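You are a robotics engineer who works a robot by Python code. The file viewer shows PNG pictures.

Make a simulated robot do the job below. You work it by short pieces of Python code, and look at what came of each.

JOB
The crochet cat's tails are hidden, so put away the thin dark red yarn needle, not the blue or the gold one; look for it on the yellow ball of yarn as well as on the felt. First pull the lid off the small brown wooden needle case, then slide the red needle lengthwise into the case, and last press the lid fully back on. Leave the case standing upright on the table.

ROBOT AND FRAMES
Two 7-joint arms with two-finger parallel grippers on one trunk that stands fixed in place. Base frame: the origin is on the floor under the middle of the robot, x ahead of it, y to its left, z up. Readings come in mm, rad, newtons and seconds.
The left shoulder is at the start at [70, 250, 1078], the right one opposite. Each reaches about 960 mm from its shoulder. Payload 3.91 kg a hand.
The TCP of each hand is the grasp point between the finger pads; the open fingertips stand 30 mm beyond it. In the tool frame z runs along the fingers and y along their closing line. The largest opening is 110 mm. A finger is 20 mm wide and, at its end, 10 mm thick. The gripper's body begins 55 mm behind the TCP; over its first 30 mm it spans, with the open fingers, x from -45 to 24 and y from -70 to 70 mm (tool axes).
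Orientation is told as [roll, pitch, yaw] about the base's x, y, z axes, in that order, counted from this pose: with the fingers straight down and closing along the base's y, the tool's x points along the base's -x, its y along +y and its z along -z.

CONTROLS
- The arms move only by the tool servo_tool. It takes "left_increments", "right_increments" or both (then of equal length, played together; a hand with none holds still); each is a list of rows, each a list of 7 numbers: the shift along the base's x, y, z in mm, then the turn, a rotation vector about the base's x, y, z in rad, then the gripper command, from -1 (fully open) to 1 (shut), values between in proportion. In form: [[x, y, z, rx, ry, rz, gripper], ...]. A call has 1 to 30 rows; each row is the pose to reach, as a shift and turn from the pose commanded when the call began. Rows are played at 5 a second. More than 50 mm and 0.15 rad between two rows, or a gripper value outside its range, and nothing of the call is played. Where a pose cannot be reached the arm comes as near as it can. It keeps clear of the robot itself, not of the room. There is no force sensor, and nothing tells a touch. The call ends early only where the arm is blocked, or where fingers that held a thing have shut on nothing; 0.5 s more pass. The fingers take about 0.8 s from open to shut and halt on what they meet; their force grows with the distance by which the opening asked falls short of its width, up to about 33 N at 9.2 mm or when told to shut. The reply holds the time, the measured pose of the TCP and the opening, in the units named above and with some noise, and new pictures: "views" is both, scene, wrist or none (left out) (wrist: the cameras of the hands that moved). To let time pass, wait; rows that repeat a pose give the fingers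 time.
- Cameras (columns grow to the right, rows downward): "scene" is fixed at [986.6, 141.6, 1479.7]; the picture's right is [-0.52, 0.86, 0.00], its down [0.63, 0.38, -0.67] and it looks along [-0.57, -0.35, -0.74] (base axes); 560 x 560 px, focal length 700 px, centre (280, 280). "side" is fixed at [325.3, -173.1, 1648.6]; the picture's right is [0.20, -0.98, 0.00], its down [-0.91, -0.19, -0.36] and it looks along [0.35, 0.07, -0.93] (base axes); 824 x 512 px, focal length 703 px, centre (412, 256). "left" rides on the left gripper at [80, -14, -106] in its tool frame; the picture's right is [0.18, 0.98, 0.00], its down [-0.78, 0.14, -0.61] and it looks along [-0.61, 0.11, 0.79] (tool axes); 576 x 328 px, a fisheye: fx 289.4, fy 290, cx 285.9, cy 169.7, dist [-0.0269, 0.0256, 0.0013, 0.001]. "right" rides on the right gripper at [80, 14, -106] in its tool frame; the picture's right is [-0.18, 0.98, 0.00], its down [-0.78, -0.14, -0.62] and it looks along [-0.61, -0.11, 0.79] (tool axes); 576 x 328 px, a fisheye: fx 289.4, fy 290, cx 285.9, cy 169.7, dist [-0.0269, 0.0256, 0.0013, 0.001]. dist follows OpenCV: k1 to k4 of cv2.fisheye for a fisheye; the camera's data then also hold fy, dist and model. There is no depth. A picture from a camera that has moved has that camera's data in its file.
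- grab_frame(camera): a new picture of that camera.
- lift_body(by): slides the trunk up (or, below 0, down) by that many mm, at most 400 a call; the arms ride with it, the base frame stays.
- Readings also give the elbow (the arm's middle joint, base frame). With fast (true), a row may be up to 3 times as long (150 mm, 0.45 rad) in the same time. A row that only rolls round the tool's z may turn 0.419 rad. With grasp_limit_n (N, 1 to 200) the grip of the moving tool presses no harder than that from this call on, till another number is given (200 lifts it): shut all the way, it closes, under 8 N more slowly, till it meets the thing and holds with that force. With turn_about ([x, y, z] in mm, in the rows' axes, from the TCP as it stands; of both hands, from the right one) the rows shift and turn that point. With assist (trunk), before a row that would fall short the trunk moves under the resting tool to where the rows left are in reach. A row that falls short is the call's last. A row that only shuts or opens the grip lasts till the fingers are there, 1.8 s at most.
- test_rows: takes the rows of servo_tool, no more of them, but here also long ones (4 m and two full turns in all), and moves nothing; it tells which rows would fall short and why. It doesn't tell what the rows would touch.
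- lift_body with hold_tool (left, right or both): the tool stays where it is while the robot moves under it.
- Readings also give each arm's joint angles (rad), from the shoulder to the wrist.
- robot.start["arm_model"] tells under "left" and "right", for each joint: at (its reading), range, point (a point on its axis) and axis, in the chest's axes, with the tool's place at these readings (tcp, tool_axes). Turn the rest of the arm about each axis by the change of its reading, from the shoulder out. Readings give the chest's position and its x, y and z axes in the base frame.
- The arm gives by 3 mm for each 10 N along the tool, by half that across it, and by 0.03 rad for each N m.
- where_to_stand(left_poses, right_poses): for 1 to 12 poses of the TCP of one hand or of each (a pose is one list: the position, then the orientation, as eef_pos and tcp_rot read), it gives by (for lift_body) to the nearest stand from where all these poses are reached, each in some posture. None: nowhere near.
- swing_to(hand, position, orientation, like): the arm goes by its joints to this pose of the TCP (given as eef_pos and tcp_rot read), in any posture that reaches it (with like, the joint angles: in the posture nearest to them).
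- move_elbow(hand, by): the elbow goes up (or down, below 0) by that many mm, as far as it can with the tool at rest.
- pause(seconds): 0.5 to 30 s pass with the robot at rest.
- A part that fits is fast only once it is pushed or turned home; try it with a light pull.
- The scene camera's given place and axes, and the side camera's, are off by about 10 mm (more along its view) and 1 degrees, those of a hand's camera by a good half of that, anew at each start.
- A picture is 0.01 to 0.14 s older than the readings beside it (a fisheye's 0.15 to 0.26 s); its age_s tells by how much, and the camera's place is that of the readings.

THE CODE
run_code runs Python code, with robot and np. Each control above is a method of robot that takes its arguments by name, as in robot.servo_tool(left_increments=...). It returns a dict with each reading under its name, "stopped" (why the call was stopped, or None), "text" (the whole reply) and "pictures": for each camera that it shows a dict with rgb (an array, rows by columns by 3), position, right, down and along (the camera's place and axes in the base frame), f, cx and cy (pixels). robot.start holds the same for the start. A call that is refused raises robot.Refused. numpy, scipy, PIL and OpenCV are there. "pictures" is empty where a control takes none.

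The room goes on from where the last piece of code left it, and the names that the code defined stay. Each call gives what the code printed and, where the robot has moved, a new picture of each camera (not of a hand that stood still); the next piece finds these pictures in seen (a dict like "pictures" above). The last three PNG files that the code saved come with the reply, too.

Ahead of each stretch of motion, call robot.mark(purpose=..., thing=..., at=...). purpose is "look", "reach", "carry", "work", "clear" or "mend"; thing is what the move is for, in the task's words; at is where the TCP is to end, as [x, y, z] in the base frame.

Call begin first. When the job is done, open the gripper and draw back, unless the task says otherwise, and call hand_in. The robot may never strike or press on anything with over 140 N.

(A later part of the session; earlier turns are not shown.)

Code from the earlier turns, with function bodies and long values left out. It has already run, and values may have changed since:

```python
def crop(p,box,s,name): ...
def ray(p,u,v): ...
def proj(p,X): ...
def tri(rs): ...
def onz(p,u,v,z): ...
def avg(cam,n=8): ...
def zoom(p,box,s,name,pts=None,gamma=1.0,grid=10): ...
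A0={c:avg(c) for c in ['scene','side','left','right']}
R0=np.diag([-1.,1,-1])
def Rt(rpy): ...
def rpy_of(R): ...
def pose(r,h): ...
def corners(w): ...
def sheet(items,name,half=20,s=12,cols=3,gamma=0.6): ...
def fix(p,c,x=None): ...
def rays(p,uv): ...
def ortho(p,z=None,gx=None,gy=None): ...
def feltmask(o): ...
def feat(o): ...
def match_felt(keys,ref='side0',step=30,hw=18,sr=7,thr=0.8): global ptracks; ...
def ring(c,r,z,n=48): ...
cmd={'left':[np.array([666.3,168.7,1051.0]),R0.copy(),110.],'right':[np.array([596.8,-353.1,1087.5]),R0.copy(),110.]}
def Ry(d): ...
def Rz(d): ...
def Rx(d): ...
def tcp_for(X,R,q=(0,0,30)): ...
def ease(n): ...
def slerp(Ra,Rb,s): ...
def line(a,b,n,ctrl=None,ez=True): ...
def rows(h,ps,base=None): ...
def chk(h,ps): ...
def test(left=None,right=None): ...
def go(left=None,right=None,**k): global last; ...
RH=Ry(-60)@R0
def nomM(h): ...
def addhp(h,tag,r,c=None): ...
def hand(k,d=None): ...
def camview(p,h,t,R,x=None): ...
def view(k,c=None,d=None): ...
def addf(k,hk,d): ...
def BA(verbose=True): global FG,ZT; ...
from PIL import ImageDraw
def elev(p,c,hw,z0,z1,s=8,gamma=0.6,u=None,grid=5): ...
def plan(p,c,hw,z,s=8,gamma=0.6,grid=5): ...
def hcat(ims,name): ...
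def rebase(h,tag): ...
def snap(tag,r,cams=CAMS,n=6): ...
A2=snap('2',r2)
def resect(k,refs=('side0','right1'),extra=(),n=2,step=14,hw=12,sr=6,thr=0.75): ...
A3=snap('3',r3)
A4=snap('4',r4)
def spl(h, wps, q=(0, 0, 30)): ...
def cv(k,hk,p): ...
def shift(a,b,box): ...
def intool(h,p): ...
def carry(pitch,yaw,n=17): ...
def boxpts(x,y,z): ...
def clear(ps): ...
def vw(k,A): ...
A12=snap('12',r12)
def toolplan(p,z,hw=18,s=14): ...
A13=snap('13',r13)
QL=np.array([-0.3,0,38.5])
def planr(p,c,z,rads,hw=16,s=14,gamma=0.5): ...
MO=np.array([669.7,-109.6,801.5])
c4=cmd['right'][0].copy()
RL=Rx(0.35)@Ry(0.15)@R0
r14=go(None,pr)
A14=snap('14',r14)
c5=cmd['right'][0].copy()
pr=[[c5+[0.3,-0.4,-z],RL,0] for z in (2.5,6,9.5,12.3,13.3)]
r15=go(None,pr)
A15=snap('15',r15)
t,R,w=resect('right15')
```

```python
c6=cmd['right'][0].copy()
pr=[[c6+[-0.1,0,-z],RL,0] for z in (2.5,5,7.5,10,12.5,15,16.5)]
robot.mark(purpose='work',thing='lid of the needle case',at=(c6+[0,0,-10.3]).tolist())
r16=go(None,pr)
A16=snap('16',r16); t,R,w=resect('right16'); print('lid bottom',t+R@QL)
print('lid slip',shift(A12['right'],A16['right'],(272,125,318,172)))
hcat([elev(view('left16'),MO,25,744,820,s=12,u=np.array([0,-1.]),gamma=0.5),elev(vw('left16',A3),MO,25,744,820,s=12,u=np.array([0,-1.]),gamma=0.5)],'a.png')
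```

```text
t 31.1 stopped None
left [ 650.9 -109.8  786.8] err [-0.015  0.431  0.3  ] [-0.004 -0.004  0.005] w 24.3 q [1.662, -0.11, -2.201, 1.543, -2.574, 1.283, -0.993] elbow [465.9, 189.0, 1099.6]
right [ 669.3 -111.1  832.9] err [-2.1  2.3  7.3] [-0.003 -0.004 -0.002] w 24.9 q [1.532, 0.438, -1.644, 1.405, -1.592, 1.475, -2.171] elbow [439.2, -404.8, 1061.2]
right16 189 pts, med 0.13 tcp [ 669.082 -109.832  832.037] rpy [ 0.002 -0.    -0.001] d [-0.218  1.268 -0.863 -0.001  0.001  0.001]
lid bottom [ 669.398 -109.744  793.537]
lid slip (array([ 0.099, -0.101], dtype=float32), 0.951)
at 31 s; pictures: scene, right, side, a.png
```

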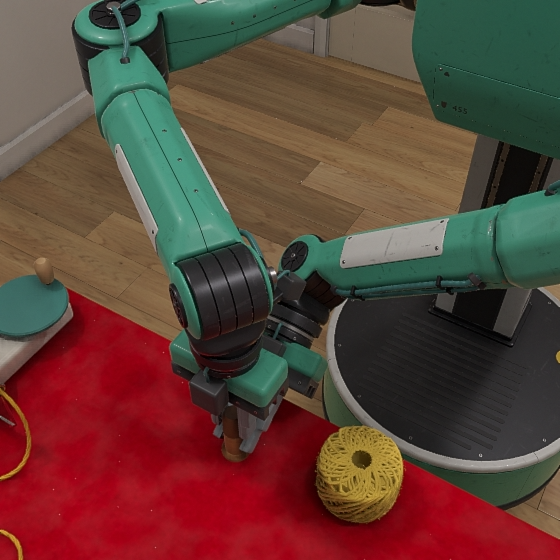

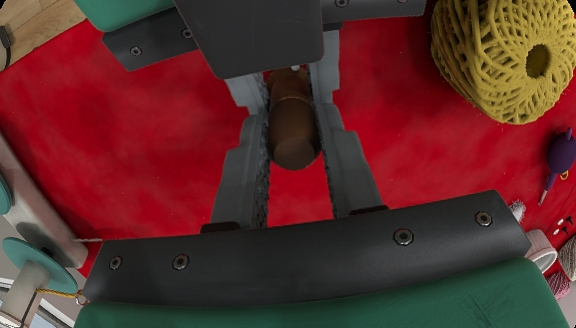

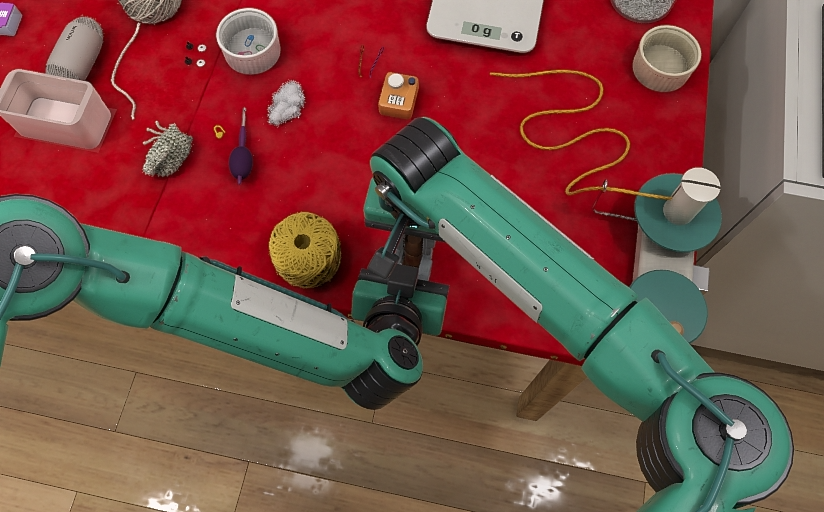

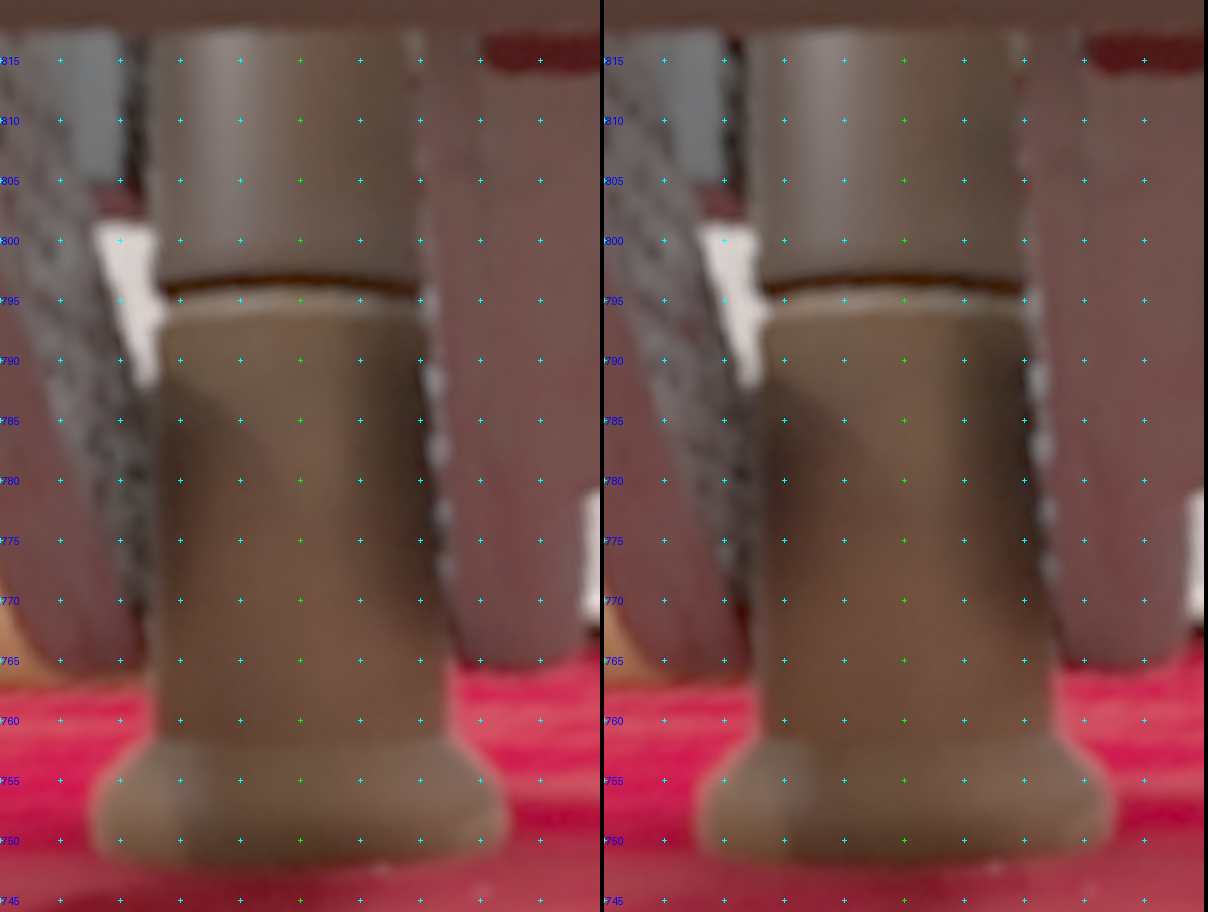

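```python
c7=cmd['right'][0].copy(); cl=cmd['left'][0].copy()
robot.mark(purpose='work',thing='lid of the needle case',at=(c7+[0,0,15]).tolist())
pl=[[cl,RH,w] for w in (22,32,44,44,44,44,44)]
pr=[[c7+[0,0,z],RL,0] for z in (1,3,5,7,11,14,15)]
r17=go(pl,pr)
A17=snap('17',r17); t,R,w=resect('right17'); print('lid bottom',t+R@QL)
hcat([elev(view('left17'),MO,25,744,820,s=12,u=np.array([0,-1.]),gamma=0.5),elev(view('left2'),MO,25,744,820,s=12,u=np.array([0,-1.]),gamma=0.5)],'a.png')
```

```text
t 32.8 stopped None
left [ 652.1 -109.4  786.5] err [1.185 0.831 0.   ] [-0.002 -0.004  0.007] w 44.3 q [1.663, -0.108, -2.201, 1.546, -2.573, 1.285, -0.993] elbow [464.9, 188.6, 1100.6]
right [ 670.1 -110.4  840.3] err [-1.3  3.  -0.3] [-0.005 -0.002 -0.   ] w 24.9 q [1.545, 0.438, -1.639, 1.405, -1.585, 1.489, -2.171] elbow [441.9, -400.8, 1065.0]
right17 190 pts, med 0.12 tcp [ 669.927 -110.028  838.477] rpy [-0.     0.003 -0.001] d [-0.173  0.372 -1.823 -0.001  0.002 -0.001]
lid bottom [ 670.125 -110.028  799.976]
Traceback (most recent call last):
  File "code37", line 8, in <module>
    hcat([elev(view('left17'),MO,25,744,820,s=12,u=np.array([0,-1.]),gamma=0.5),elev(view('left2'),MO,25,744,820,s=12,u=np.array([0,-1.]),gamma=0.5)],'a.png')
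                                                                                     ~~~~^^^^^^^^^
  File "code12", line 20, in view
    cc,p=V[k]; x=cal[cc] if c is None else c[cc]
         ~^^^
KeyError: 'left2'
at 33 s; pictures: scene, right, left, side
```

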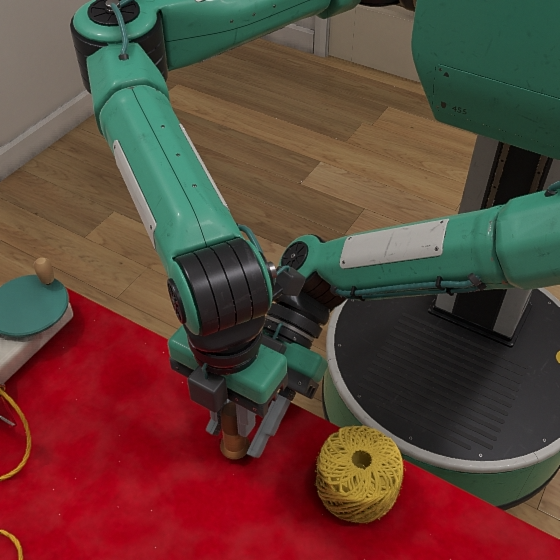

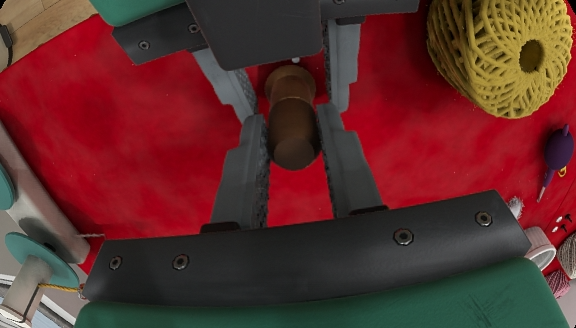

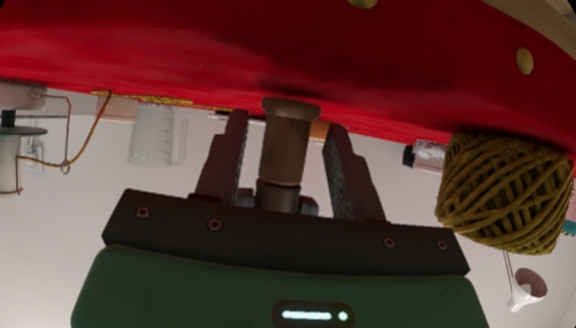

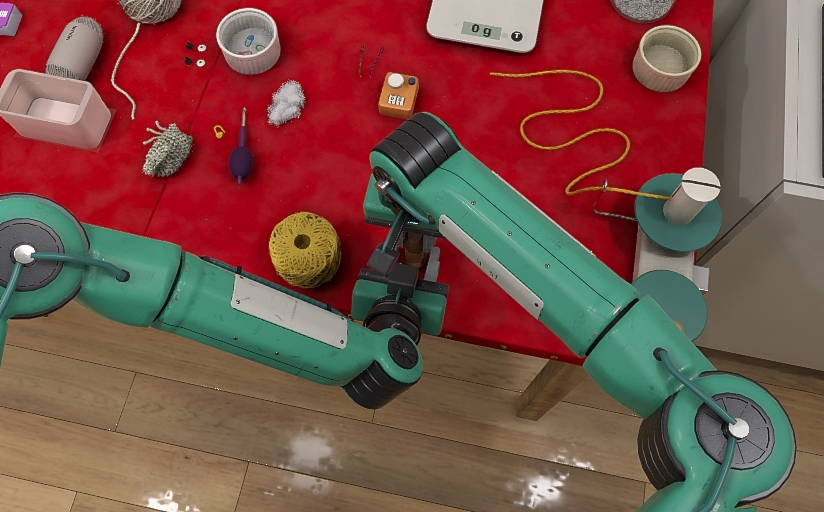

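```python
hcat([elev(view('left17'),MO,25,744,820,s=12,u=np.array([0,-1.]),gamma=0.5),elev(vw('left17',A2),MO,25,744,820,s=12,u=np.array([0,-1.]),gamma=0.5)],'a.png')
```

```text
at 33 s; pictures: a.png
```

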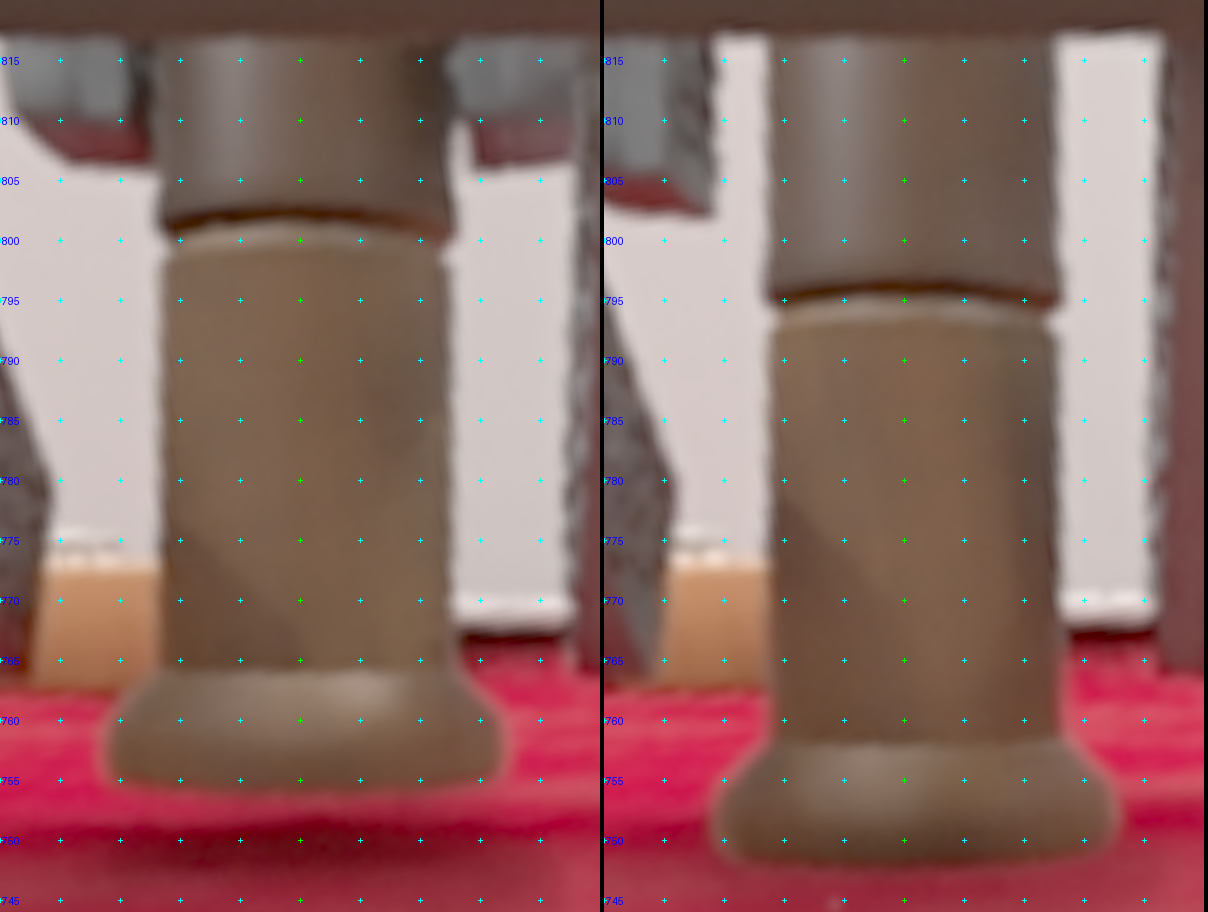

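```python
robot.mark(purpose='carry',thing='needle case',at=(c7+[0,0,6.5]).tolist())
pr=[[c7+[0,0,z],RL,0] for z in (12,8,5.5,4.5)]+[[c7+[0,0,4.5],RL,w] for w in (22,34,50)]
r18=go(None,pr)
assert r18['right_width']>36
c8=cmd['right'][0].copy()
pr=spl('right',[(1,c8+[0,0,8],RL,56),(3,c8+[0,0,46],RL,62),(7,c8+[-10,-70,110],RL,70)],q=(0,0,0))
pl=spl('left',[(1,cl-8*RH[:,2],RH,48),(3,cl-46*RH[:,2],RH,56),(7,cl-105*RH[:,2]+[0,10,5],RH,70)],q=(0,0,0))
robot.mark(purpose='clear',thing='needle case',at=pr[-1][0].tolist())
r19=go(pl,pr)
A19=snap('19',r19)
hcat([elev(view('left19'),MO,25,744,835,s=9,gamma=0.55),elev(view('left1'),MO,25,744,835,s=9,gamma=0.55),elev(vw('scene0',A19),MO,25,725,845,s=6.8,gamma=0.6),elev(view('scene0'),MO,25,725,845,s=6.8,gamma=0.6)],'a.png')
sheet([(A0['scene'],(358,470),None),(A19['scene'],(358,470),None)],'b.png',half=58,s=5,cols=2)
```

```text
t 34.8 stopped None
left [ 652.1 -109.4  786.3] err [ 1.185  0.831 -0.2  ] [-0.002 -0.004  0.007] w 44.3 q [1.663, -0.108, -2.201, 1.546, -2.574, 1.285, -0.993] elbow [467.9, 191.7, 1100.1]
right [ 670.4 -111.1  830.9] err [-1.   2.3  0.8] [-0.003 -0.002 -0.   ] w 50.2 q [1.531, 0.44, -1.644, 1.405, -1.593, 1.473, -2.173] elbow [440.8, -403.2, 1059.5]
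t 36.7 stopped None
left [ 559.4 -100.   843.1] err [-0.582  0.231 -0.9  ] [0.001 0.002 0.004] w 70.5 q [1.778, -0.082, -2.119, 1.859, -2.496, 1.499, -0.916] elbow [460.3, 199.4, 1149.8]
right [ 662.  -181.8  939. ] err [ 0.6  1.6 -1.1] [-0.005 -0.006 -0.   ] w 70.0 q [1.667, 0.592, -1.569, 1.491, -1.501, 1.63, -2.241] elbow [411.0, -456.6, 1105.4]
at 37 s; pictures: scene, right, left, side, a.png, b.png
```

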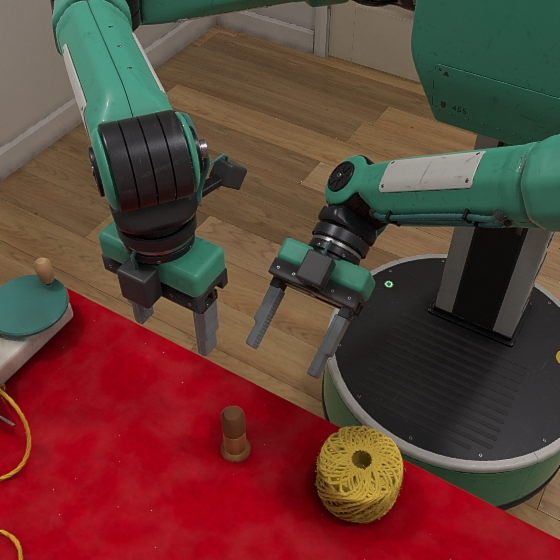

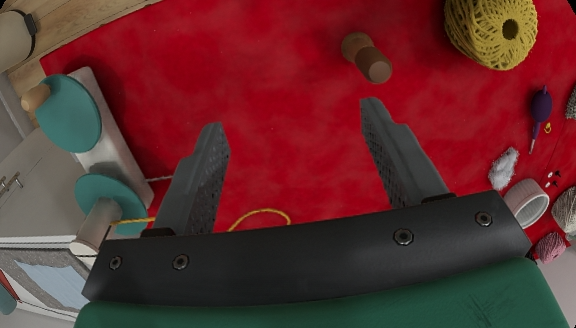

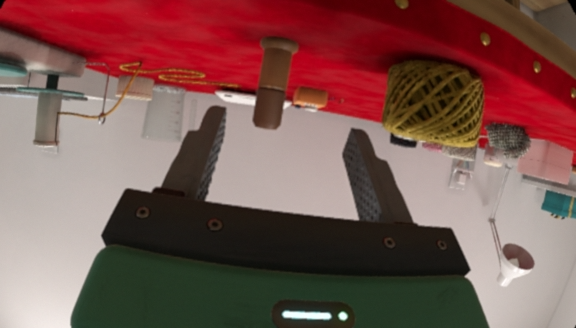

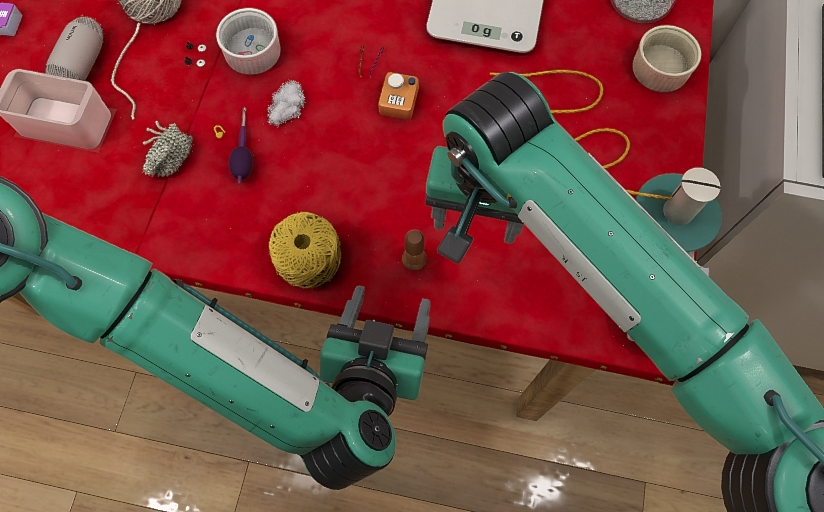

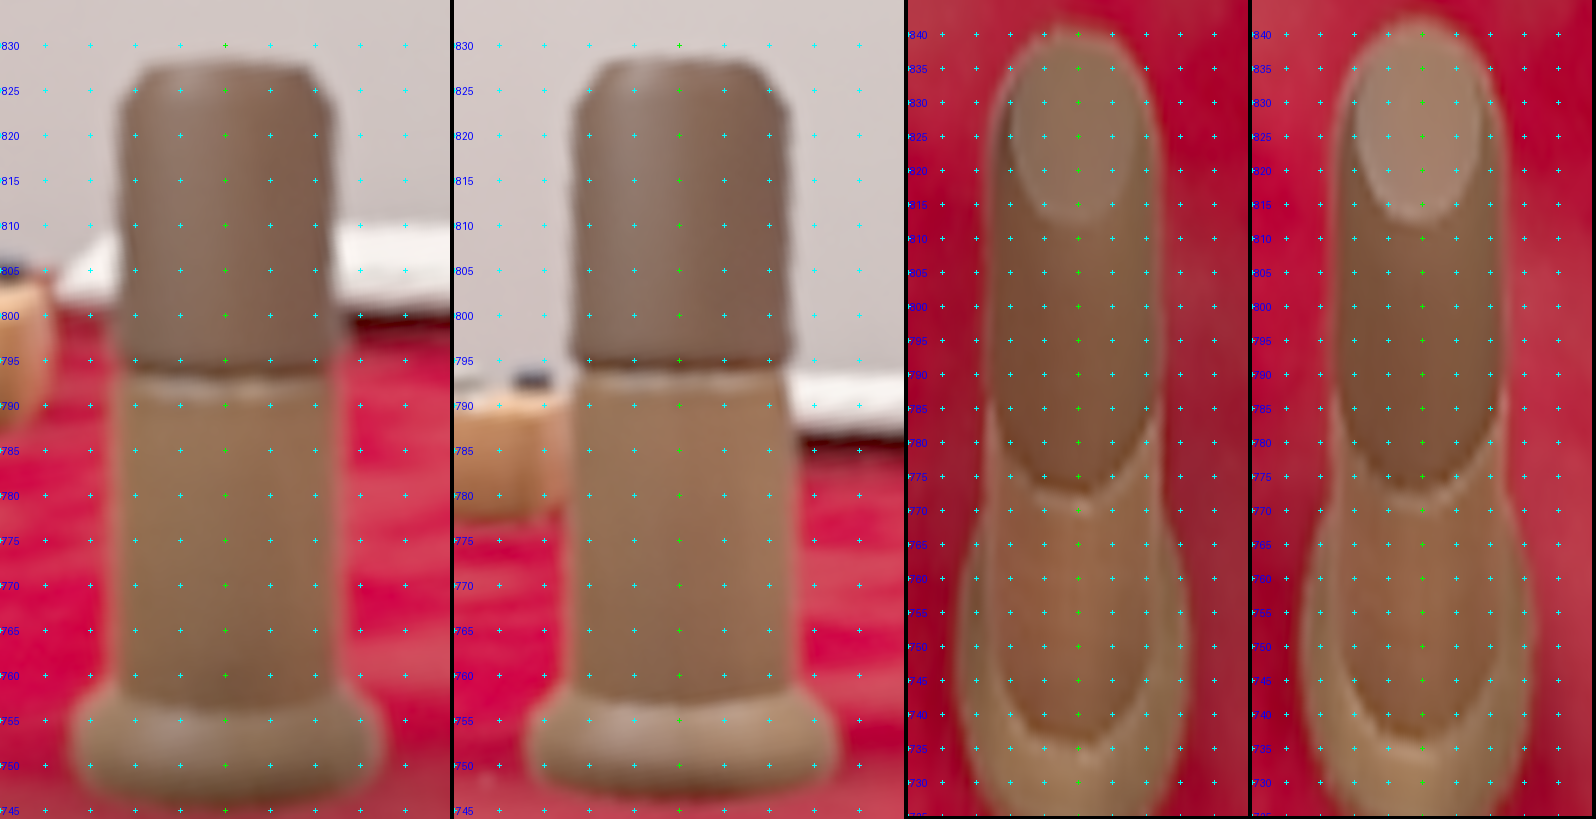

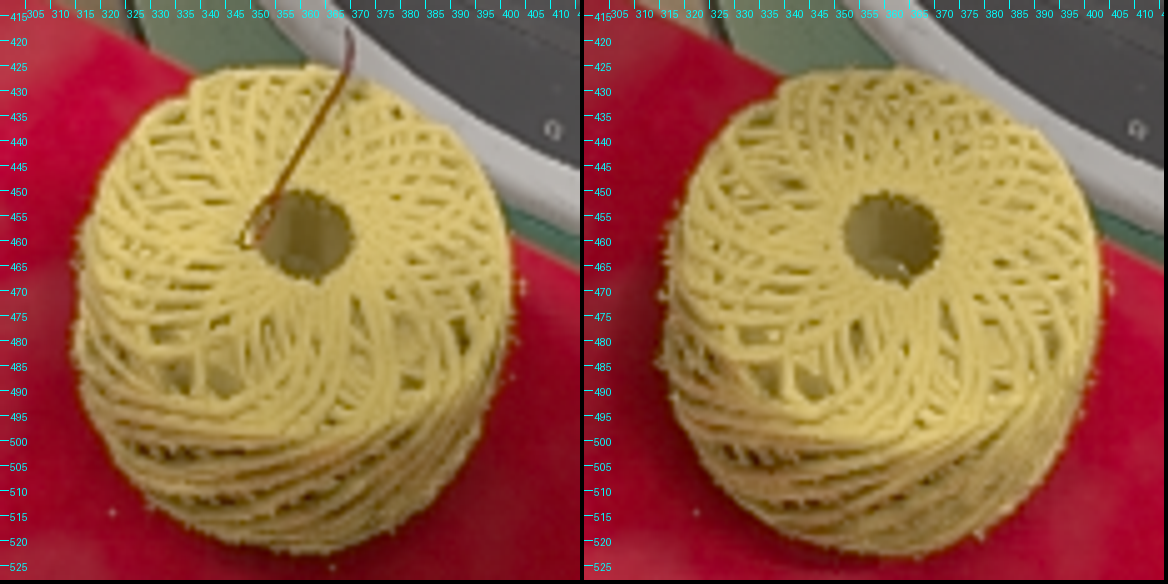

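Request:
hand_in()

```text
Handed in.
```

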